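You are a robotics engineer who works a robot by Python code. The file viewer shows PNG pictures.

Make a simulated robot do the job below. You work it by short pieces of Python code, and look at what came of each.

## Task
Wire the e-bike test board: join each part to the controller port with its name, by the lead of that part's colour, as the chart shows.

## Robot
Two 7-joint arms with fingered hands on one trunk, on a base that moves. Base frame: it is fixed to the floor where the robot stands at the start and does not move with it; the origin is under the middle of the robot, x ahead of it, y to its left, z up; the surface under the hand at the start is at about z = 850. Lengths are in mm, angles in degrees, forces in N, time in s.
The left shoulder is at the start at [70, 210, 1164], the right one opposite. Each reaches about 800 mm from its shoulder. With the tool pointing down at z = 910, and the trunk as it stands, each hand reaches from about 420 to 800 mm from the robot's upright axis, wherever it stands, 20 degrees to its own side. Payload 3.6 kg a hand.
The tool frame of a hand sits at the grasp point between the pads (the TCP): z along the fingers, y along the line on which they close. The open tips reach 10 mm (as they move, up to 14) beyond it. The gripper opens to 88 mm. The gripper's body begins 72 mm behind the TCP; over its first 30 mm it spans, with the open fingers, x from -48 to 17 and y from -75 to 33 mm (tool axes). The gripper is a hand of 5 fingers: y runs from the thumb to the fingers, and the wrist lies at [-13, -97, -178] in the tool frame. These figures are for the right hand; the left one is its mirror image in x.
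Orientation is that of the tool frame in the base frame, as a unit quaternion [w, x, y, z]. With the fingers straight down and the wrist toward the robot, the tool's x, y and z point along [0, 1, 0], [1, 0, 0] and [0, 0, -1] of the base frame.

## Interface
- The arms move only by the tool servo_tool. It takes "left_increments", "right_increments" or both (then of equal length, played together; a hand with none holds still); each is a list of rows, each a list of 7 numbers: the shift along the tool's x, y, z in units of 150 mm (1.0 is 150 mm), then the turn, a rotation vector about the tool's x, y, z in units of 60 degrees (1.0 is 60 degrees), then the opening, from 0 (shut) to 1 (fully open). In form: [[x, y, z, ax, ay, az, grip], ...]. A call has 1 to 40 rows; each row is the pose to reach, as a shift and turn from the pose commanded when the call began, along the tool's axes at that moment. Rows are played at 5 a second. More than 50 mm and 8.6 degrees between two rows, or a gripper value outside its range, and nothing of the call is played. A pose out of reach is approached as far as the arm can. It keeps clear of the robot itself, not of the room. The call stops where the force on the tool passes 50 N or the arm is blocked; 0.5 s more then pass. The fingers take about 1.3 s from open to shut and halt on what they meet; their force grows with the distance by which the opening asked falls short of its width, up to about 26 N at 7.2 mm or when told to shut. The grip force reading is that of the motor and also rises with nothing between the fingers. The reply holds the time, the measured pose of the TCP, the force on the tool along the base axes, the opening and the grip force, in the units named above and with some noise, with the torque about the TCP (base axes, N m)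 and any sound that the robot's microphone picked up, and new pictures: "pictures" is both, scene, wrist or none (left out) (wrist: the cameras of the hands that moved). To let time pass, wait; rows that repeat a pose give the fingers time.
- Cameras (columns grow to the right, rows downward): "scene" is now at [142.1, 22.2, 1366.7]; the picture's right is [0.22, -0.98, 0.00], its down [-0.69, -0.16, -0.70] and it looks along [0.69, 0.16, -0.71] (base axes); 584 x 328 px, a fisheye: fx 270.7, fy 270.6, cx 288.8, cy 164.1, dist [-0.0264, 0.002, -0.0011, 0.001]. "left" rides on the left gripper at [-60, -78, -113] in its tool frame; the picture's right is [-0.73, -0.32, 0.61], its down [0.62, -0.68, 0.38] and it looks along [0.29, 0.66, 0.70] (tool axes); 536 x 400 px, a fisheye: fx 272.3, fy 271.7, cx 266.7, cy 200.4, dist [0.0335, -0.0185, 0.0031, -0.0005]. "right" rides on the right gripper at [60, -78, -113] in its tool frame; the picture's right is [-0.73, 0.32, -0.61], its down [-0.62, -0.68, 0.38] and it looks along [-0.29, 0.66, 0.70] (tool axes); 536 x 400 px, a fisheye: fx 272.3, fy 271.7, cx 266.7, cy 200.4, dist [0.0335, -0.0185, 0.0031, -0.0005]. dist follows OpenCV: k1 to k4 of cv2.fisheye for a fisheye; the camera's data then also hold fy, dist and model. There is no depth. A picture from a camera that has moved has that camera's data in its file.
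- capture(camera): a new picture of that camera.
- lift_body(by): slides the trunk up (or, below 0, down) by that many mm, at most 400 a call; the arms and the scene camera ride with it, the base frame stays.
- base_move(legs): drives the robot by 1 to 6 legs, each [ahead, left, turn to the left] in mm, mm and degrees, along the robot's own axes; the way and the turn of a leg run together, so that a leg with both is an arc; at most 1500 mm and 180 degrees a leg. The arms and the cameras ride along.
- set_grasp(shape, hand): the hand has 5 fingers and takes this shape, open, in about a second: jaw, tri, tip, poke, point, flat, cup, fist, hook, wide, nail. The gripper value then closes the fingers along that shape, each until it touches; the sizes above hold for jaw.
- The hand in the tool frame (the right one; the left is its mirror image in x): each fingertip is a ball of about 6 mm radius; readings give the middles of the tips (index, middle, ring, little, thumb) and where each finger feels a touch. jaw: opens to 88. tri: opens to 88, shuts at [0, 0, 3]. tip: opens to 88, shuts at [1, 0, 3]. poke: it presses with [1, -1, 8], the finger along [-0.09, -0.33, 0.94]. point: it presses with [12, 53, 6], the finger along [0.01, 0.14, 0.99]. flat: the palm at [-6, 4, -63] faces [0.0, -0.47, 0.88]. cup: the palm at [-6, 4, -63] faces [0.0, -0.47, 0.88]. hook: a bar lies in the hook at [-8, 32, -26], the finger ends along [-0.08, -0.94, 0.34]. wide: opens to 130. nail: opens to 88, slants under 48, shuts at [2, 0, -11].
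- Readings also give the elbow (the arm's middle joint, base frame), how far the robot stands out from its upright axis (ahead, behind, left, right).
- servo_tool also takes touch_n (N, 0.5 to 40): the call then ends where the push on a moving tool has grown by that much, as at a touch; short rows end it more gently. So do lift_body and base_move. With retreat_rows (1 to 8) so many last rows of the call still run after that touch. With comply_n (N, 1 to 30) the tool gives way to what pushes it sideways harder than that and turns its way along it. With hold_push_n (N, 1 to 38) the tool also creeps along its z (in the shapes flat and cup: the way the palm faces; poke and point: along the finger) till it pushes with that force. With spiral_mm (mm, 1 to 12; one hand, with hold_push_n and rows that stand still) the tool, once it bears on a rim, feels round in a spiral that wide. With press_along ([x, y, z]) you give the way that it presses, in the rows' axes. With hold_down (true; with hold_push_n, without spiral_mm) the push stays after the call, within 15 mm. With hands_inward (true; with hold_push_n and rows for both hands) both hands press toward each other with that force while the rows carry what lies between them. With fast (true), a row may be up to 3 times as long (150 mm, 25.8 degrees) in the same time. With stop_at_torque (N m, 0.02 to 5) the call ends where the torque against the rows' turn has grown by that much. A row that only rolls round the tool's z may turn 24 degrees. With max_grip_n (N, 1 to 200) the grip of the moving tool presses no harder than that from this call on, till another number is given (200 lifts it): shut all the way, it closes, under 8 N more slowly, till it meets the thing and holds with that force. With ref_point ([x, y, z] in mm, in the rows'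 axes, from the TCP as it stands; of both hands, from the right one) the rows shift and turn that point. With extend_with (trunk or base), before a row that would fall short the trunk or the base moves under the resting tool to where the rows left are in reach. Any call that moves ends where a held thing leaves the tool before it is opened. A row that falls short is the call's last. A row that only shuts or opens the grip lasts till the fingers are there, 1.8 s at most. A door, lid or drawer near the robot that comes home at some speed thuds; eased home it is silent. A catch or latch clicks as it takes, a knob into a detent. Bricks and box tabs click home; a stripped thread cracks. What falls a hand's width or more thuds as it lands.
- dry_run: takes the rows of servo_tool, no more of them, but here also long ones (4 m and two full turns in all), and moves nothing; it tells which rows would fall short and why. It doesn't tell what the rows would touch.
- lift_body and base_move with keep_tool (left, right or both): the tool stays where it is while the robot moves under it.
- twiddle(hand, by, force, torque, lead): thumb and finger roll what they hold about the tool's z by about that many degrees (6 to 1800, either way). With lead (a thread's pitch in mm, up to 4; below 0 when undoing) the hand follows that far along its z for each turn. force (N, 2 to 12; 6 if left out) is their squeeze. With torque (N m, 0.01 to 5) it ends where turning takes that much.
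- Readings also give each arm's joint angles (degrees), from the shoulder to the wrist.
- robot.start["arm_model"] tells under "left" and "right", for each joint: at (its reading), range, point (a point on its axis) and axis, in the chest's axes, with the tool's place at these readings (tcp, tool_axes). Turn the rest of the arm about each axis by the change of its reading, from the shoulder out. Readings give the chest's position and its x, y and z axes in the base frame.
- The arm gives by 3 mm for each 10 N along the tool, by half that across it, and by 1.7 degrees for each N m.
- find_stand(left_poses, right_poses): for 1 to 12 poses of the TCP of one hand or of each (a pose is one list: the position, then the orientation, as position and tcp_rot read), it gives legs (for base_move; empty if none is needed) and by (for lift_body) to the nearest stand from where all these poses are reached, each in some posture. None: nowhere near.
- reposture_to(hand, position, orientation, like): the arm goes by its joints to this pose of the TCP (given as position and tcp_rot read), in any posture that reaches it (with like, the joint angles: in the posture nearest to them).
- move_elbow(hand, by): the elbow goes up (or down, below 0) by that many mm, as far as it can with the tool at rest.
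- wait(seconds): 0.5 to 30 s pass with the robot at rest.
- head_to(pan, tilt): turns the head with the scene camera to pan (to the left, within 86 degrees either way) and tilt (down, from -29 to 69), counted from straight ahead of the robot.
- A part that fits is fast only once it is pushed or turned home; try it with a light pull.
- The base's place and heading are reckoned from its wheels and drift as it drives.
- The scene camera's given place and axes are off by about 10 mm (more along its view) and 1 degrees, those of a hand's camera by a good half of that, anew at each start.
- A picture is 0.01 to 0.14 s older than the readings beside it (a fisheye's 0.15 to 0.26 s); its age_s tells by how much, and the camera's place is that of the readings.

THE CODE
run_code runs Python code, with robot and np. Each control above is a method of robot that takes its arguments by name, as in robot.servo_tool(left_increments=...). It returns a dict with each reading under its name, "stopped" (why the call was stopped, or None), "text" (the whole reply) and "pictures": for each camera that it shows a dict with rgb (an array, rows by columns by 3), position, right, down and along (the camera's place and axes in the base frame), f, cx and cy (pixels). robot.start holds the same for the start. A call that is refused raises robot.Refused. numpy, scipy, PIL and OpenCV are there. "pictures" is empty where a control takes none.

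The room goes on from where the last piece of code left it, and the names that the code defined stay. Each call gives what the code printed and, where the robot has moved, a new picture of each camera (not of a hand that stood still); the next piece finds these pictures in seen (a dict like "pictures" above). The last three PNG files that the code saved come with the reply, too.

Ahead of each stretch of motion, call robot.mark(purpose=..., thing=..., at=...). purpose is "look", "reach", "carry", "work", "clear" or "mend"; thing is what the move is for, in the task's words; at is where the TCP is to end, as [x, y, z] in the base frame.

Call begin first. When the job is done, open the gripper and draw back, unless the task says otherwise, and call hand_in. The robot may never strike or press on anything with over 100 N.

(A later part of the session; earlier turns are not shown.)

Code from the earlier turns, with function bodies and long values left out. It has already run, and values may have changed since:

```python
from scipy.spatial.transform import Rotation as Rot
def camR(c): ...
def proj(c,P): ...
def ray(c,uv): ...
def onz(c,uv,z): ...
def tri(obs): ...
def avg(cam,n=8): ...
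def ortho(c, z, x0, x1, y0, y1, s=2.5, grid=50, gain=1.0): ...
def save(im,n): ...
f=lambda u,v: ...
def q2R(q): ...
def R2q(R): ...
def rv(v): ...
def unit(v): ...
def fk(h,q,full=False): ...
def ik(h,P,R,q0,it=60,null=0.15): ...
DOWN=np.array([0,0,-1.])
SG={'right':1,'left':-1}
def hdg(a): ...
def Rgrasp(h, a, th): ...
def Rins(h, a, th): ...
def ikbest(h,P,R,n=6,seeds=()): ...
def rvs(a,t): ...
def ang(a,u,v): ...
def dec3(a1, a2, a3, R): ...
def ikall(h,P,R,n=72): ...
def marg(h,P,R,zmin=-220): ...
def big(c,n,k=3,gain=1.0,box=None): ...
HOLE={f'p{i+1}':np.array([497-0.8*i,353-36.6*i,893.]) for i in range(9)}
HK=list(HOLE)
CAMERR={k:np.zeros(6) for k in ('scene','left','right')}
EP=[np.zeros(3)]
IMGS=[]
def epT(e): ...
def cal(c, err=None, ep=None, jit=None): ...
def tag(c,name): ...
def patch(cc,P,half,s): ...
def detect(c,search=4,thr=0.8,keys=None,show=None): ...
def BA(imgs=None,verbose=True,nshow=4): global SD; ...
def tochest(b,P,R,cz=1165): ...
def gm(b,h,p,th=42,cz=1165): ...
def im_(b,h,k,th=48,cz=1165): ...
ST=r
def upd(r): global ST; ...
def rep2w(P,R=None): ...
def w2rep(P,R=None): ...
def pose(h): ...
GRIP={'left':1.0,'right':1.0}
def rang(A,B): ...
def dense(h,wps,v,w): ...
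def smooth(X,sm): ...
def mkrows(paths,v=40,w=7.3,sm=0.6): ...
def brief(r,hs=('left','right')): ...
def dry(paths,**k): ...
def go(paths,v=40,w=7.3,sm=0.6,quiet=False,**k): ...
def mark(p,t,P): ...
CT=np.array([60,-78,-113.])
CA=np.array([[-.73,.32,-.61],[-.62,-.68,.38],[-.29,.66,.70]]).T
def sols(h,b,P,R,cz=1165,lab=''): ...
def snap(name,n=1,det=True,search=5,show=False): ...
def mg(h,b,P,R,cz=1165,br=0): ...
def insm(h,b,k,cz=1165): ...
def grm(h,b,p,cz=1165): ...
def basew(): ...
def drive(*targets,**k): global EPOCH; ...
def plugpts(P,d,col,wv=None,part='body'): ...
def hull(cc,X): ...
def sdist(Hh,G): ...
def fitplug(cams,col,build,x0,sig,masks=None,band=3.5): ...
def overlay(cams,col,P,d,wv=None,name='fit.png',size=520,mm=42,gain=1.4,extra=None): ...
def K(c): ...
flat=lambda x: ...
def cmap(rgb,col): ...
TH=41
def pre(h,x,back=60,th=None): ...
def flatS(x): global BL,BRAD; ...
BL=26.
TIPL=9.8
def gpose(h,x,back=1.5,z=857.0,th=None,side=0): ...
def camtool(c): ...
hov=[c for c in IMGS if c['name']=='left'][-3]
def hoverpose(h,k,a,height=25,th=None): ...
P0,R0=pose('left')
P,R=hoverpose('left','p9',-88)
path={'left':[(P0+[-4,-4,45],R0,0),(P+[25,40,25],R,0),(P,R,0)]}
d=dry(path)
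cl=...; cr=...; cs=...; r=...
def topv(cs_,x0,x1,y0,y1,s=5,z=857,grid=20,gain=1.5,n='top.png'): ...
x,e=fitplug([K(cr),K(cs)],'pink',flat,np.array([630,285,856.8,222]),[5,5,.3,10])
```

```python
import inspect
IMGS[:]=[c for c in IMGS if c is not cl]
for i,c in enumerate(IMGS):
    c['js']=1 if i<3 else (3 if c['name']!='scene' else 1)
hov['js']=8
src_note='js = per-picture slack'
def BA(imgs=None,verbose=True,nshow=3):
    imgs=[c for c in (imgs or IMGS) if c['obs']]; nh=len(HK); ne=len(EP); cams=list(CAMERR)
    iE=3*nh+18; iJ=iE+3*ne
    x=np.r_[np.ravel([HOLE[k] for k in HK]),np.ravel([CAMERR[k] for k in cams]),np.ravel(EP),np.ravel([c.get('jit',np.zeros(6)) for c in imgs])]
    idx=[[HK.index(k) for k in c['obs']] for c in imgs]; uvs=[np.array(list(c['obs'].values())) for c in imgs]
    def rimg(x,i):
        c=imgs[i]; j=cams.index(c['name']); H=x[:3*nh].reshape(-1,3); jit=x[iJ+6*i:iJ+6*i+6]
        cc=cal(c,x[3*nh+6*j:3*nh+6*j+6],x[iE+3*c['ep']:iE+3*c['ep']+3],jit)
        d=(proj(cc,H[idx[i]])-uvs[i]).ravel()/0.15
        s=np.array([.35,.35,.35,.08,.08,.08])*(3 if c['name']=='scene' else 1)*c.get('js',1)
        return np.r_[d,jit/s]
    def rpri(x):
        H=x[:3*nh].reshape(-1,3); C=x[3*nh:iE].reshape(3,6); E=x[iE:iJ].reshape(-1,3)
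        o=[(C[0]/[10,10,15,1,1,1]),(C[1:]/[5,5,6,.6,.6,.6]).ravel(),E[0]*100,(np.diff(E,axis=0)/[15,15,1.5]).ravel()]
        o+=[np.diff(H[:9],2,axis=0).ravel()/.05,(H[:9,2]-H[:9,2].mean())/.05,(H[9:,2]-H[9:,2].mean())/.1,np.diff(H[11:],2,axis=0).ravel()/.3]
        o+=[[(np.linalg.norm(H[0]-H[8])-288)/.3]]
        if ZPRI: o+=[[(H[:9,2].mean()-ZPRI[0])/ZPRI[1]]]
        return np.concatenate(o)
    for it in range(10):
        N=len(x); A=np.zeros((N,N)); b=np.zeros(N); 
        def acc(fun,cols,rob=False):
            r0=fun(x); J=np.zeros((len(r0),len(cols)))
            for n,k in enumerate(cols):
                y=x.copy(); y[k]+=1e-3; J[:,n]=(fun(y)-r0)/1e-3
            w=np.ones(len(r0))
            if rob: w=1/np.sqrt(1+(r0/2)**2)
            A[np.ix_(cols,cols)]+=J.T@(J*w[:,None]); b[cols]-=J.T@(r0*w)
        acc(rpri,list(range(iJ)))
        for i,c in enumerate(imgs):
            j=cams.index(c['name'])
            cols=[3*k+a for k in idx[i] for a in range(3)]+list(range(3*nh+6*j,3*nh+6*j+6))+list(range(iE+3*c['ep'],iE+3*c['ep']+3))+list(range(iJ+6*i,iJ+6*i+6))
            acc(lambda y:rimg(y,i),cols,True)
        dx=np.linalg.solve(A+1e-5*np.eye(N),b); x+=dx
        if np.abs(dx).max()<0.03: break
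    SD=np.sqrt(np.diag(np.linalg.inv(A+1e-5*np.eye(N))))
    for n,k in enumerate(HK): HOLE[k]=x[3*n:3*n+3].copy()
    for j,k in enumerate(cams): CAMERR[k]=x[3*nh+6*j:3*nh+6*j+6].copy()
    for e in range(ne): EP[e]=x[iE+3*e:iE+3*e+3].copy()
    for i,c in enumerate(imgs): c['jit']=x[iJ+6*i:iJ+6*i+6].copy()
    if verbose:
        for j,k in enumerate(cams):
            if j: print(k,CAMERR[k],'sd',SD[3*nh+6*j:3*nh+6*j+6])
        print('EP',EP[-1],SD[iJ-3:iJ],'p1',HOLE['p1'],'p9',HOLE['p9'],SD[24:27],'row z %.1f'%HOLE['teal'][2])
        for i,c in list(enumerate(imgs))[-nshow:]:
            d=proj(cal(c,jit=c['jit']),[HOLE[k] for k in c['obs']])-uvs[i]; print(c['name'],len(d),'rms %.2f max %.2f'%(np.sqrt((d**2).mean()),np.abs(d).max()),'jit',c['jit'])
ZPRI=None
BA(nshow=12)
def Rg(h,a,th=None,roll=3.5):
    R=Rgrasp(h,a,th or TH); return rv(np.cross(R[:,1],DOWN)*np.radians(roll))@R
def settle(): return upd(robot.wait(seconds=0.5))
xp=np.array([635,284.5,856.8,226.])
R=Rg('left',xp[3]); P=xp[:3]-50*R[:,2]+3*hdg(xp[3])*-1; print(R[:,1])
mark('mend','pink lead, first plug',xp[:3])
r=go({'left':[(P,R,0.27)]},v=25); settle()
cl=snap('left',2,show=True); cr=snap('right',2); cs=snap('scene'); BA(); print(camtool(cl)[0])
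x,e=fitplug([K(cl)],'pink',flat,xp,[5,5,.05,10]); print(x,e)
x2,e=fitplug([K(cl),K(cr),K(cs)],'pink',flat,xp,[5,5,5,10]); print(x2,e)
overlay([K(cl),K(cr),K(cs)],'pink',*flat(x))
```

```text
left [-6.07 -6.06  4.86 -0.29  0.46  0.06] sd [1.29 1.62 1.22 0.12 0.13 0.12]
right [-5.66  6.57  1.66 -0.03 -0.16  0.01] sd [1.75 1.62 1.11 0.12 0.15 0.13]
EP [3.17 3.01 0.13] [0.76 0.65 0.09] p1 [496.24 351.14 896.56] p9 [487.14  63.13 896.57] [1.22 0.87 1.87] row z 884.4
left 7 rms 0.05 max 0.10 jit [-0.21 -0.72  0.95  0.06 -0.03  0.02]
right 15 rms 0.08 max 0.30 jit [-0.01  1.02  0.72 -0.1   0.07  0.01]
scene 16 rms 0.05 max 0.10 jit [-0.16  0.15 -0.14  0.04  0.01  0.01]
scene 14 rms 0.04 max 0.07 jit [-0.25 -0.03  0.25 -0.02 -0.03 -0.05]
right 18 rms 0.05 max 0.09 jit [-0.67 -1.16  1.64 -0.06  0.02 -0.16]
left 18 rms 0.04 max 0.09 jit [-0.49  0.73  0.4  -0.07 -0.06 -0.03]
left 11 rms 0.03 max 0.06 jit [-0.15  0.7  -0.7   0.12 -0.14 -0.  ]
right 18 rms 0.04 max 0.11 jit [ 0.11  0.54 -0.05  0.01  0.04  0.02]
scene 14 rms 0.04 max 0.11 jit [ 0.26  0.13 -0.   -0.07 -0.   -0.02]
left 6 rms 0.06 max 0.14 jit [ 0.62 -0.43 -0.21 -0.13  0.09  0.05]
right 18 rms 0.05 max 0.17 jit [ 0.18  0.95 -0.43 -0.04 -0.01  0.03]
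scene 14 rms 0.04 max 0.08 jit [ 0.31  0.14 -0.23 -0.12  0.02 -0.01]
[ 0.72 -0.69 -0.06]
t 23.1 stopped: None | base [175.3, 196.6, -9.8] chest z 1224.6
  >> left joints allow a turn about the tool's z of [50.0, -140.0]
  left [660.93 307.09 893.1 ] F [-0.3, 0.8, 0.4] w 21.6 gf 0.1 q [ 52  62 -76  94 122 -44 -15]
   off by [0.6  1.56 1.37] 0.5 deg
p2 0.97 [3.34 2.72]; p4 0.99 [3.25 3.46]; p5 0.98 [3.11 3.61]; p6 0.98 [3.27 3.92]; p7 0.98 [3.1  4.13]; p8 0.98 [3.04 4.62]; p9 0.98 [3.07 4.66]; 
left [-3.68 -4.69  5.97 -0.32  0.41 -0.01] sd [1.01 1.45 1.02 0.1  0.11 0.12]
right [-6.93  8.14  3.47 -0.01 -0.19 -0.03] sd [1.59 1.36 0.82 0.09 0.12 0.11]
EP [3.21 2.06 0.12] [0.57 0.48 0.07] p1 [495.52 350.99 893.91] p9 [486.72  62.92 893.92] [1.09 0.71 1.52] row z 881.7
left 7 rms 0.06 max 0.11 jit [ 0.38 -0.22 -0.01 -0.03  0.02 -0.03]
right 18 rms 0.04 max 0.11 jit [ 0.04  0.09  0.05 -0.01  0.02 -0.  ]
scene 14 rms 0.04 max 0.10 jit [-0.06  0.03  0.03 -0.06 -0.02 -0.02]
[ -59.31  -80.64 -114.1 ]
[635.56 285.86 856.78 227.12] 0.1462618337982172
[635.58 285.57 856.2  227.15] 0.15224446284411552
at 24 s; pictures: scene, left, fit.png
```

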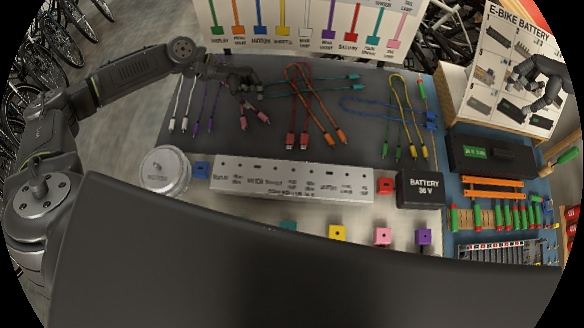

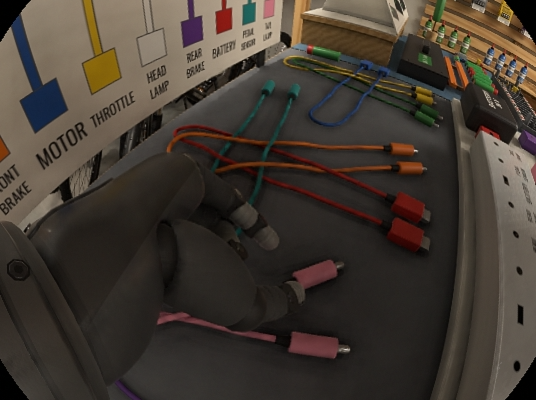

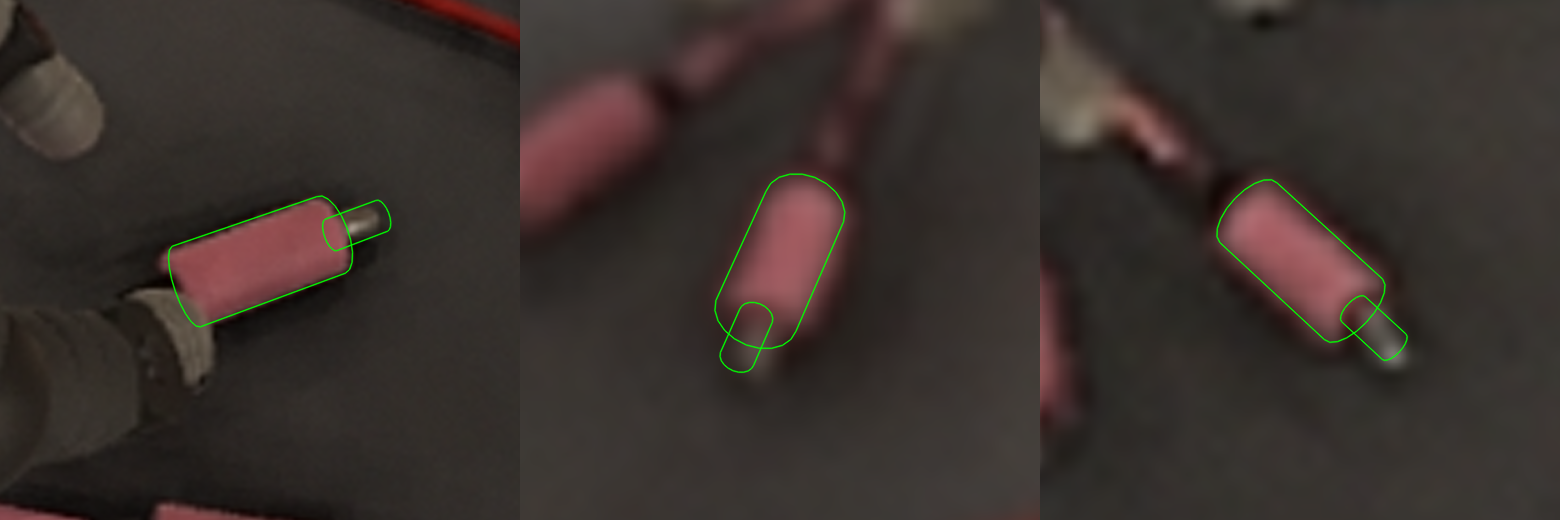

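```python
def gpose(h,x,back=2.0,z=856.0,th=None,side=0,roll=3.5):
    R=Rg(h,x[3],th,roll); c=np.array([x[0],x[1],z])-back*hdg(x[3])+side*R[:,1]; return c-R@np.array([SG[h]*1.0,-0.7,3.7]),R
P,R=gpose('left',x)
r=go({'left':[(P-R[:,2]*20+[0,0,3],R,0.27),(P+[0,0,4],R,0.25)]},v=20,quiet=True)
r=go({'left':[(P-[0,0,0.5],R,0.25)]},v=3,sm=0.2,touch_n=4); print(r['left_fingertips'])
P_,R_=pose('left'); print(P_+np.array(ST['left_fingertips'])[[0,4]]@R_.T)
r=upd(robot.servo_tool(left_increments=[[0,0,0,0,0,0,0.0]],max_grip_n=9)); GRIP['left']=0; brief(r,['left']); print(r['left_fingertips'])
P_,R_=pose('left'); print(P_+np.array(ST['left_fingertips'])[[0,4]]@R_.T)
cl=snap('left',2,det=False); big(cl,'left.png',k=6,gain=1.7,box=(200,180,380,340)); print(camtool(cl)[0])
```

```text
t 26.3 stopped: stopped in row 3 (left hand): the force on the tool changed by as much as was asked; the commanded pose now lies on the row's line, as far along as the tool got | base [175.3, 196.6, -9.8] chest z 1224.5
  >> left_touch [[3.6, 16.4, 8.9], None, None, None, None]
  >> left joints allow a turn about the tool's z of [60.0, -150.0]
  >> stopped in row 3 (left hand) the force on the tool changed by as much as was asked; the commanded pose now lies on the row's line, as far along as the tool got
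  left [641.43 288.85 861.2 ] F [-0.7, -0.7, 0.9] w 22.1 gf 0.0 q [ 48  61 -77  96 119 -37 -15]
   off by [-1.75  0.24 -3.61] 0.2 deg
[[0.0, 16.7, 2.8], [6.8, -3.3, -38.2], [20.5, -6.1, -46.7], [30.1, -6.7, -52.2], [-0.6, -17.7, 3.1]]
[[652.28 276.22 858.09]
 [626.74 299.16 860.31]]
t 27.6 stopped: None | base [175.3, 196.6, -9.8] chest z 1224.6
  >> left_mean force [0.14, 0.11, 1.4]
  >> left_touch [[0.1, 5.7, 2.7], None, None, None, [0.2, -5.4, 3.2]]
  >> right_mean force [-0.04, -0.06, 0.01]
  >> left joints allow a turn about the tool's z of [60.0, -150.0]
  left [639.03 288.94 860.7 ] F [-0.3, 0.4, -0.3] w 8.2 gf 4.0 q [ 48  61 -77  96 119 -37 -14]
[[-1.1, 9.7, 3.5], [7.4, -2.3, -42.3], [20.8, -5.8, -48.8], [30.2, -7.1, -53.9], [0.0, -10.0, 2.4]]
[[643.9  280.13 858.2 ]
 [630.59 294.68 859.48]]
[ -60.21  -79.93 -114.7 ]
at 28 s; pictures: scene, left, left.png
```

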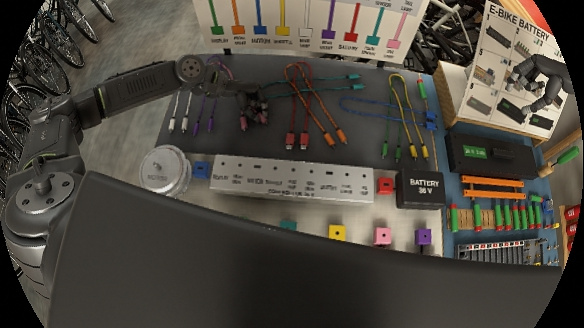

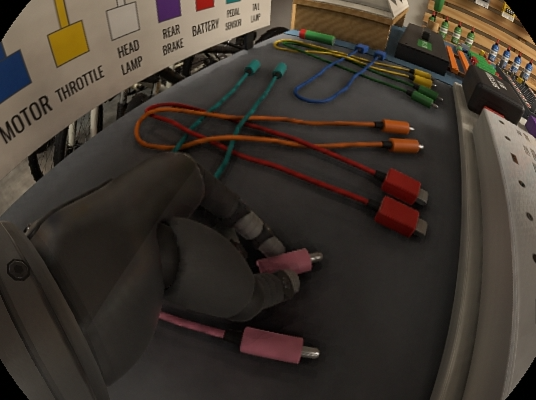

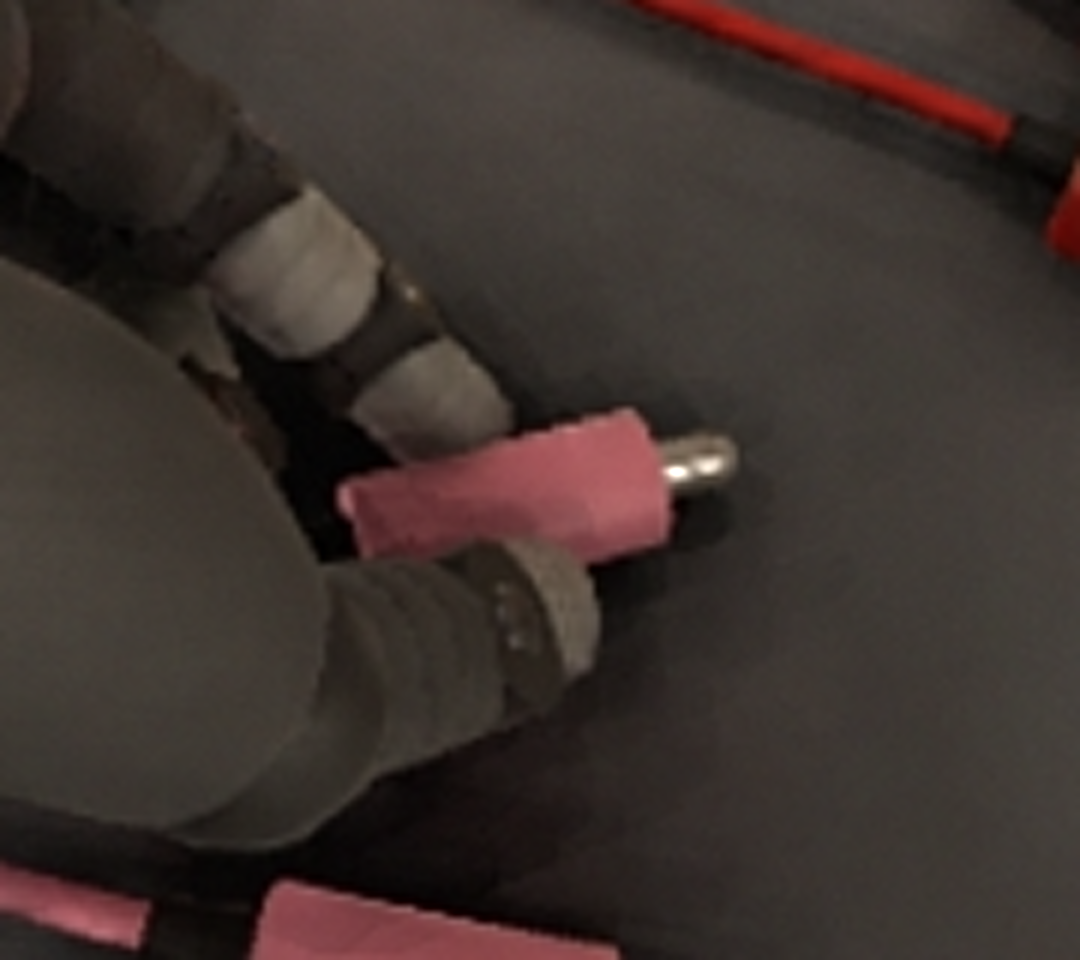

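```python
def tch(r,h): print('   w',r[h+'_gripper_width'],'gf',r[h+'_grasp_force'],'tips',r[h+'_fingertips'][0],r[h+'_fingertips'][4],'touch',r.get(h+'_touch'))
P0,R0=pose('left')
mark('carry','pink lead plug to the TAIL LAMP port',P0+[0,0,20])
r=go({'left':[(P0+[0,0,20],R0,0)]},v=7,sm=0.4); tch(r,'left')
r=settle(); tch(r,'left')
cl=snap('left',2,det=False); big(cl,'left.png',k=6,gain=1.7,box=(200,180,380,340)); print(camtool(cl)[0])
```

```text
t 29.0 stopped: None | base [175.3, 196.6, -9.8] chest z 1224.6
  >> left_touch [[-0.8, 7.0, 3.1], None, None, None, [-0.3, -6.3, 2.9]]
  >> left joints allow a turn about the tool's z of [60.0, -150.0]
  left [639.23 291.84 881.2 ] F [-1.3, -0.3, -0.9] w 12.0 gf 3.9 q [ 50  63 -77  99 118 -38 -11]
   off by [-0.19 -2.9  -0.5 ] 0.0 deg
   w 12.0 gf 3.9 tips [-1.1, 9.7, 3.5] [-0.3, -11.5, 2.0] touch [[-0.8, 7.0, 3.1], None, None, None, [-0.3, -6.3, 2.9]]
   w 12.0 gf 4.6 tips [-1.1, 9.7, 3.5] [-0.3, -11.5, 2.0] touch [[-1.2, 5.7, 3.5], None, None, None, [0.4, -6.6, 3.3]]
[ -61.42  -78.37 -111.27]
at 30 s; pictures: scene, left, left.png
```

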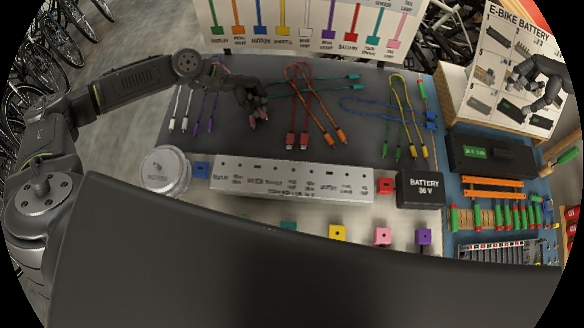

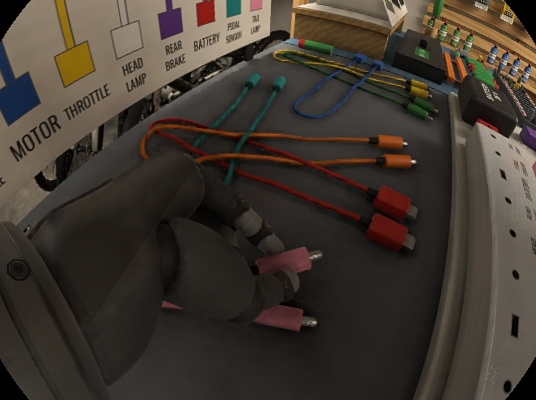

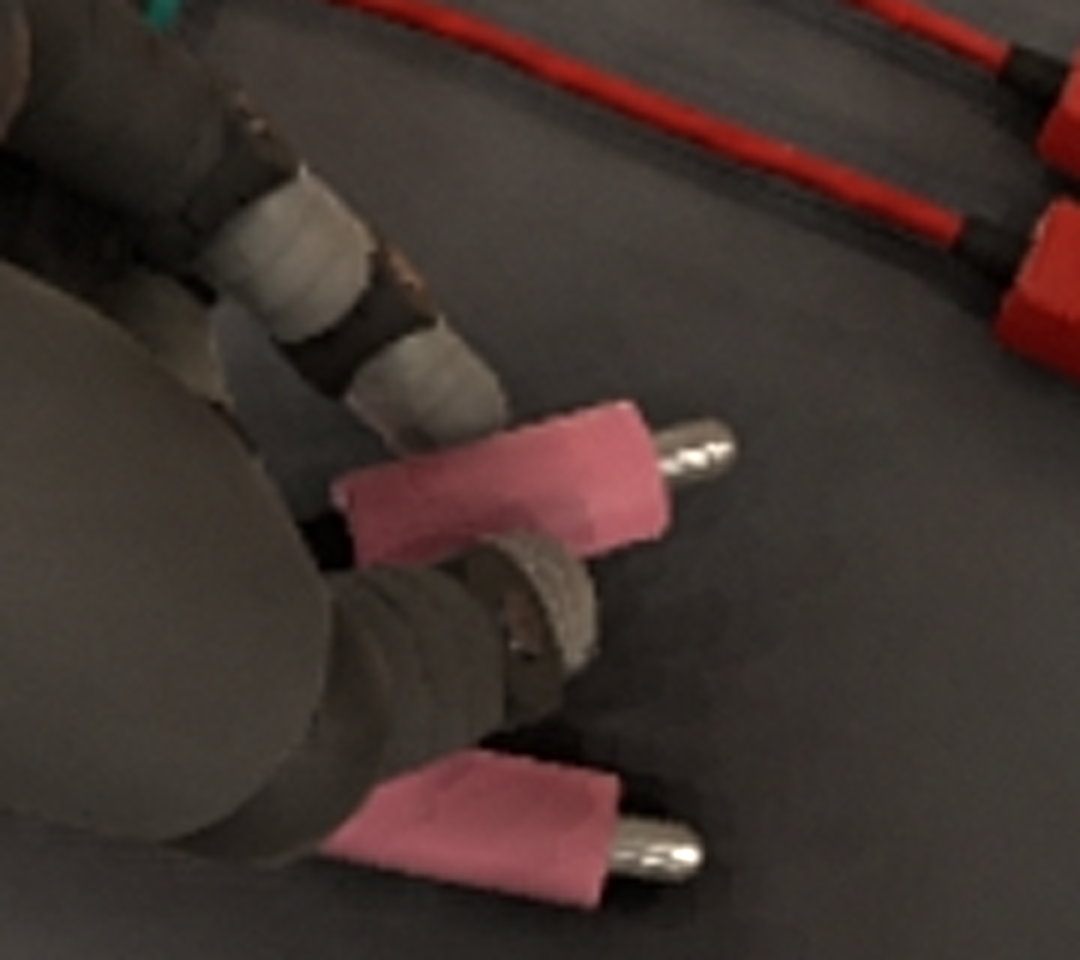

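```python
def fkpose(h,r=None):
    r=r or ST; P,R=fk(h,r[h+'_joint angles']); A=np.array(r['chest axes']).T
    return np.array(r['chest position'])+A@P, A@R
def campose(c):
    h=c['name']; M=CA.copy(); t=CT.copy()
    if h=='left': t=t*[-1,1,1]; M=np.array([[-.73,-.32,.61],[.62,-.68,.38],[.29,.66,.70]]).T
    u,s,vt=np.linalg.svd(M); M=u@vt; R=camR(c)@M.T; return c['position']-R@t,R
print('reading',ST['left_position'],'fk',fkpose('left')[0],'cam',campose(cl)[0])
print(rang(q2R(ST['left_tcp_rot']),fkpose('left')[1]),rang(campose(cl)[1],fkpose('left')[1]))
print('prev call',r['left_position'])
for h in ('left','right'):
    s=robot.start; c=tag(s['pictures'][h],h); print(h,s[h+'_position'],fkpose(h,s)[0],campose(c)[0],rang(q2R(s[h+'_tcp_rot']),campose(c)[1]))
cr=snap('right',1,det=False); print('right now',ST['right_position'],fkpose('right')[0],campose(cr)[0])
for c in IMGS:
    if c['name']=='right' and c['ep']==1: print(campose(c)[0])
print(ST['text'])
```

```text
reading [636.3, 289.3, 881.3] fk [634.54 287.93 881.27] cam [634.4  288.   880.89]
0.20852710935207108 0.17447481497681608
prev call [636.3, 289.3, 881.3]
left [371.3, 383.1, 1104.7] [ 368.74  382.1  1105.94] [ 370.29  382.68 1104.56] 0.02930104200308963
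right [473.3, 22.3, 1094.8] [ 471.37   22.3  1096.52] [ 474.73   21.05 1094.89] 0.1264981326284031
right now [523.6, -142.0, 1162.8] [ 521.97 -143.33 1163.59] [ 524.58 -142.74 1163.45]
[ 523.6  -143.9  1163.59]
[ 524.48 -142.66 1163.45]
[ 524.96 -142.54 1163.44]
[ 524.58 -142.74 1163.45]
time: 29.6
left_position: [636.3, 289.3, 881.3]
left_tcp_rot: [0.113, 0.855, 0.382, -0.331]
left_force: [0.0, -0.2, -0.2]
left_mean force: [0.3, 0.19, -0.32]
left_moment: [0.04, -0.02, -0.03]
left_gripper_width: 12.0
left_grasp_force: 4.6
left_shape: tip
left_fingertips: [[-1.1, 9.7, 3.5], [7.0, -1.8, -46.3], [20.9, -5.2, -52.2], [30.2, -6.3, -56.4], [-0.3, -11.5, 2.0]]
left_touch: [[-1.2, 5.7, 3.5], -, -, -, [0.4, -6.6, 3.3]]
left_joint angles: [49.6, 62.6, -77.0, 99.0, 117.6, -38.0, -11.2]
left_elbow: [455.3, 624.4, 1119.7]
right_position: [523.6, -142.0, 1162.8]
right_tcp_rot: [-0.179, 0.519, 0.829, 0.106]
right_force: [-0.5, 0.1, -0.4]
right_mean force: [-0.45, 0.37, -0.13]
right_moment: [0.01, 0.01, 0.03]
right_gripper_width: 29.9
right_grasp_force: 0.1
right_shape: tip
right_fingertips: [[-0.6, 21.0, 3.4], [-7.8, -3.1, -39.0], [-20.8, -6.9, -45.8], [-31.1, -7.2, -51.3], [0.7, -21.9, 3.2]]
right_joint angles: [37.6, 76.5, -11.3, 115.7, -66.7, 81.7, -171.7]
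right_elbow: [225.2, -329.2, 1181.0]
trunk travel left (down, up): [-760.0, 180.0]
robot x, y, heading: [175.3, 196.6, -9.8]
stands out: [506.0, 267.0, 538.0, 579.0]
chest position: [178.3, 196.8, 1224.6]
chest axes: [[0.9849, -0.1731, -0.0021], [0.1731, 0.9849, 0.0002], [0.002, -0.0006, 1.0]]
head pan, tilt: [12.8, 68.7]
at 30 s; pictures: none, as the robot has not moved
```

```python
CMD={h:None for h in ('left','right')}
def rpose(h): return np.array(ST[h+'_position'],float),q2R(np.array(ST[h+'_tcp_rot'])/np.linalg.norm(ST[h+'_tcp_rot']))
def blend(A,B,k): return A[0]*(1-k)+B[0]*k, A[1]@rv(k*Rot.from_matrix(A[1].T@B[1]).as_rotvec())
def pose(h): return rep2w(*(CMD[h] or rpose(h)))
def upd(r,pred=None):
    global ST
    if 'left_position' in r:
        ST=r
        for h in CMD:
            m=rpose(h); p=(pred or {}).get(h,CMD[h])
            CMD[h]=m if (p is None or np.linalg.norm(p[0]-m[0])>4 or rang(p[1],m[1])>1.5) else blend(p,m,0.3)
    return r
def go(paths,v=40,w=7.3,sm=0.6,quiet=False,hold=0,**k):
    rows,ab=mkrows(paths,v,w,sm)
    for a in rows: rows[a]+=[rows[a][-1]]*hold
    r=robot.servo_tool(**rows,**k)
    upd(r,{h:(None if (r['stopped'] or 'out of reach' in r['text']) else w2rep(*ab[h][-1])) for h in paths})
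    for h in paths: GRIP[h]=rows[h+'_increments'][-1][6]
    if not quiet or r['stopped'] or 'out of reach' in r['text']: brief(r,list(paths))
    return r
CMD['left']=blend(rpose('left'),campose(cl),0.5)
P0,R0=pose('left'); P,R=hoverpose('left','p9',-88,height=22)
R=R@(Rgrasp('left',227.1,TH).T@Rg('left',227.1))
path={'left':[(P0+[-8,-8,35],R0,0),(P+[25,40,25],R,0),(P,R,0)]}
d=dry(path)
if 'every row' in d['text']:
    mark('carry','pink lead plug to the TAIL LAMP port',P); r=go(path); settle(); tch(ST,'left')
    cl=snap('left',2,show=True); cr=snap('right',3); cs=snap('scene'); BA()
    big(cl,'left.png',gain=1.5); overlay([K(cl),K(cr),K(cs)],None,HOLE['p9']+[0,0,30],None,mm=50,extra=[HOLE['p9'],HOLE['p9']+[0,0,22]])
```

```text
26 rows: every row is in reach
left fingertips at the last pose, as now bent (base frame): [[474.0, 60.0, 937.0], [483.0, 92.0, 975.0], [486.0, 88.0, 990.0], [487.0, 86.0, 1000.0], [495.0, 62.0, 939.0]]
t 36.3 stopped: stopped in row 26 (left hand): the held thing left the tool; the commanded pose is now the measured one | base [175.3, 196.6, -9.8] chest z 1224.3
  >> left joints allow a turn about the tool's z of [170.0, -80.0]
  >> stopped in row 26 (left hand) the held thing left the tool; the commanded pose is now the measured one
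  left [485.79  62.53 940.2 ] F [-0.1, -0.1, -0.5] w 0.1 gf 3.9 q [  47   30  -71  113   99  -59 -118]
   w 0.1 gf 8.4 tips [-1.5, 2.2, 3.5] [4.1, -3.1, 2.0] touch None
p6 0.96 [ 2.65 -3.17]; p7 0.98 [ 2.58 -3.76]; p8 0.98 [ 2.54 -4.21]; p9 0.97 [ 2.5  -4.68]; yellow 0.97 [ 0.55 -3.9 ]; 
left [-5.07 -7.25  5.23 -0.38  0.44  0.03] sd [0.54 0.32 0.67 0.08 0.07 0.09]
right [-4.94  6.88  2.85 -0.03 -0.21 -0.02] sd [0.69 0.92 0.69 0.07 0.1  0.08]
EP [2.66 2.09 0.11] [0.47 0.43 0.06] p1 [496.63 350.32 895.99] p9 [487.79  62.33 896.  ] [0.49 0.58 0.63] row z 883.9
left 5 rms 0.03 max 0.06 jit [ 0.   -0.08 -0.05 -0.02  0.01  0.03]
right 13 rms 0.06 max 0.14 jit [-0.02  0.11 -0.16 -0.04 -0.04  0.  ]
scene 12 rms 0.04 max 0.08 jit [-0.1   0.03  0.01 -0.05 -0.02 -0.02]
at 37 s; pictures: scene, left, left.png, fit.png
```

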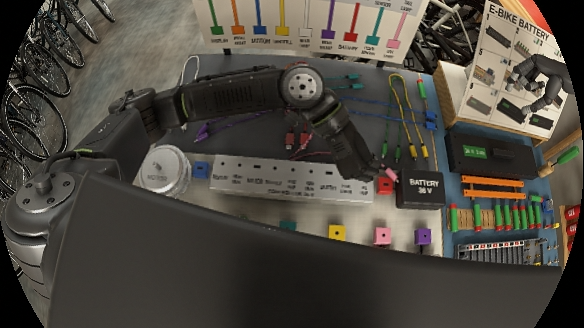

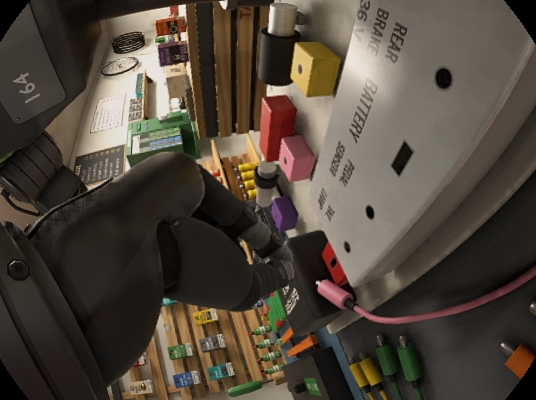

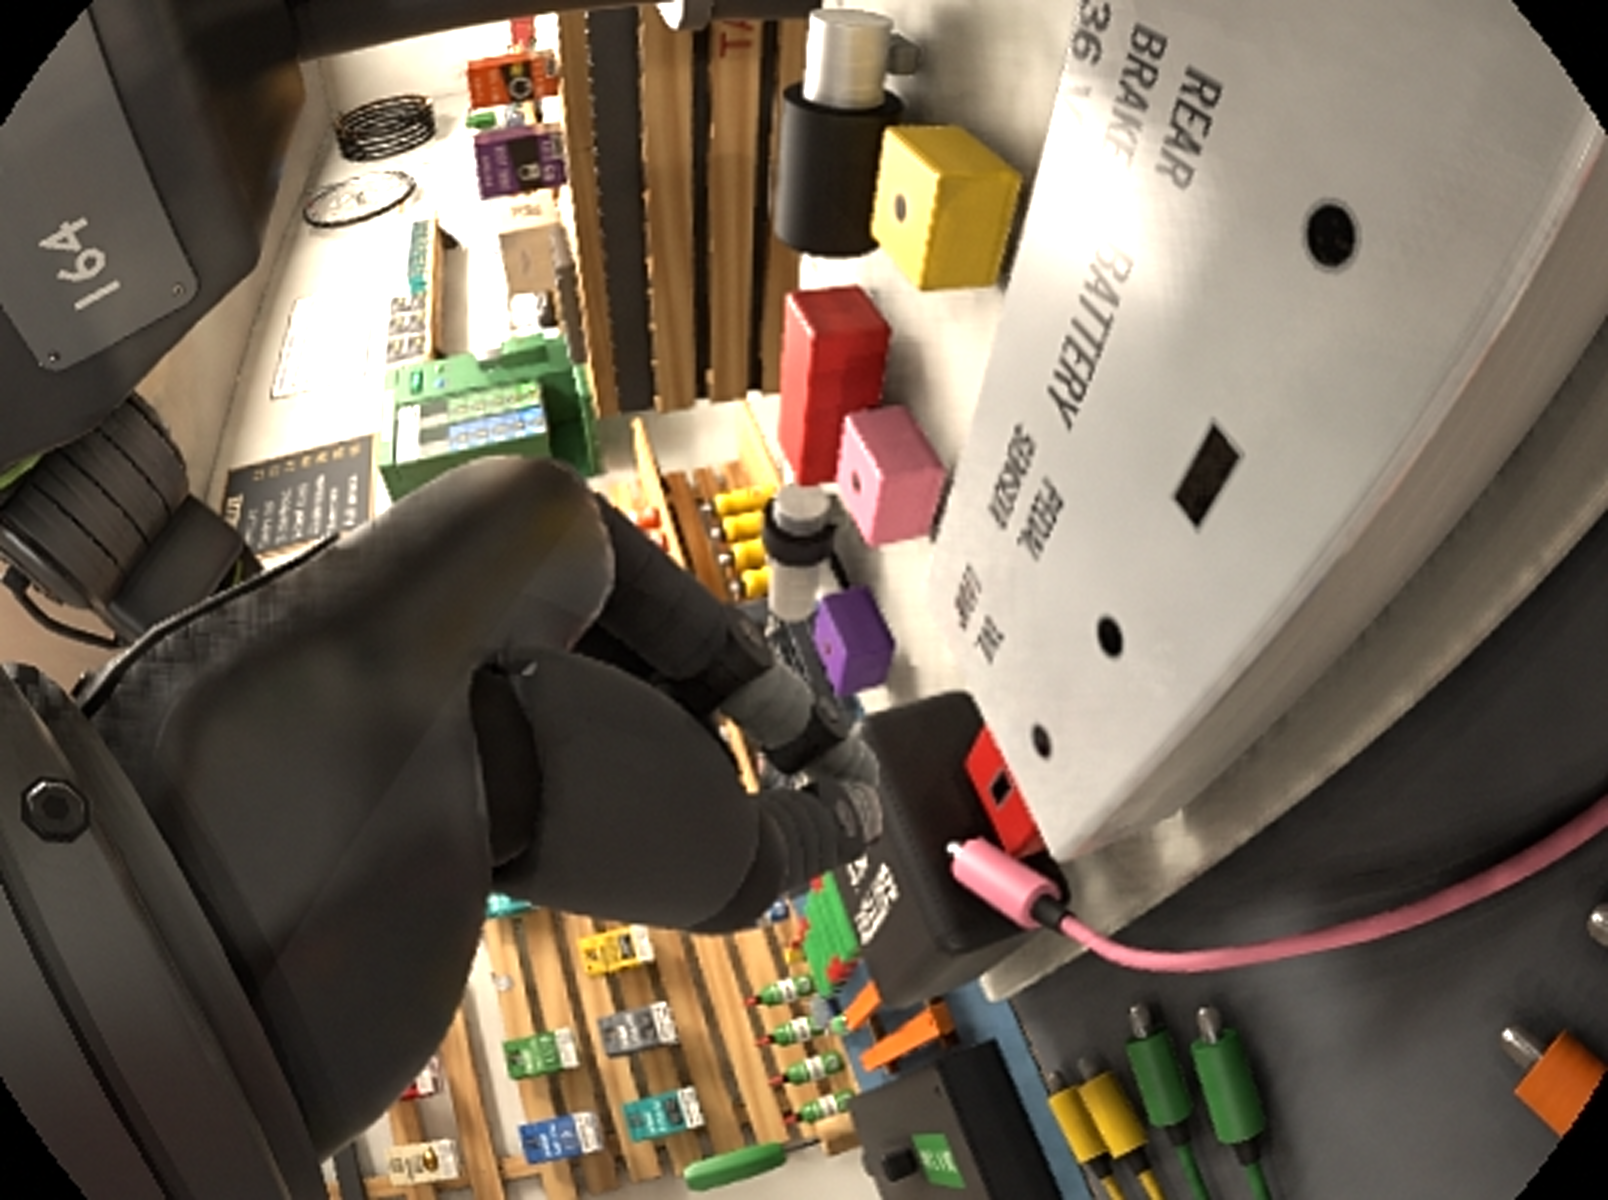

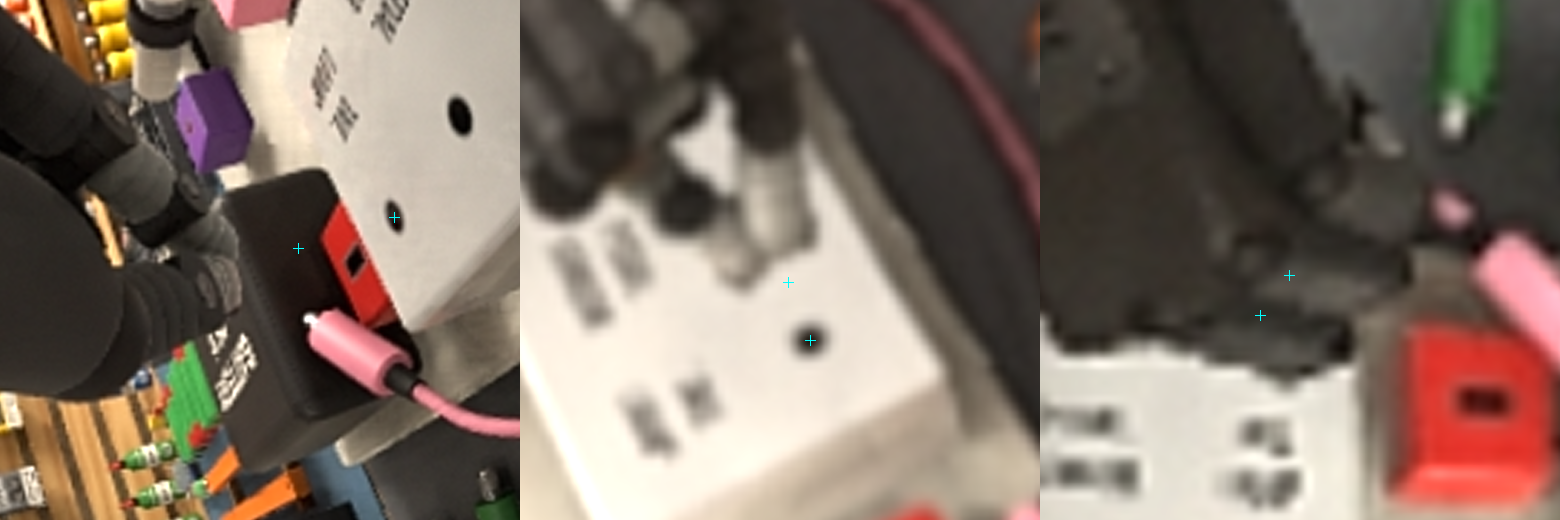

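```python
cl=snap('left',2,det=False); cr=snap('right',3,det=False); cs=snap('scene',det=False)
big(cl,'left.png',gain=1.3); big(cr,'right.png',gain=1.4); save(ortho(K(cs),857,420,860,-200,540,s=2.2,gain=1.4),'top.png')
```

```text
at 37 s; pictures: left.png, right.png, top.png
```

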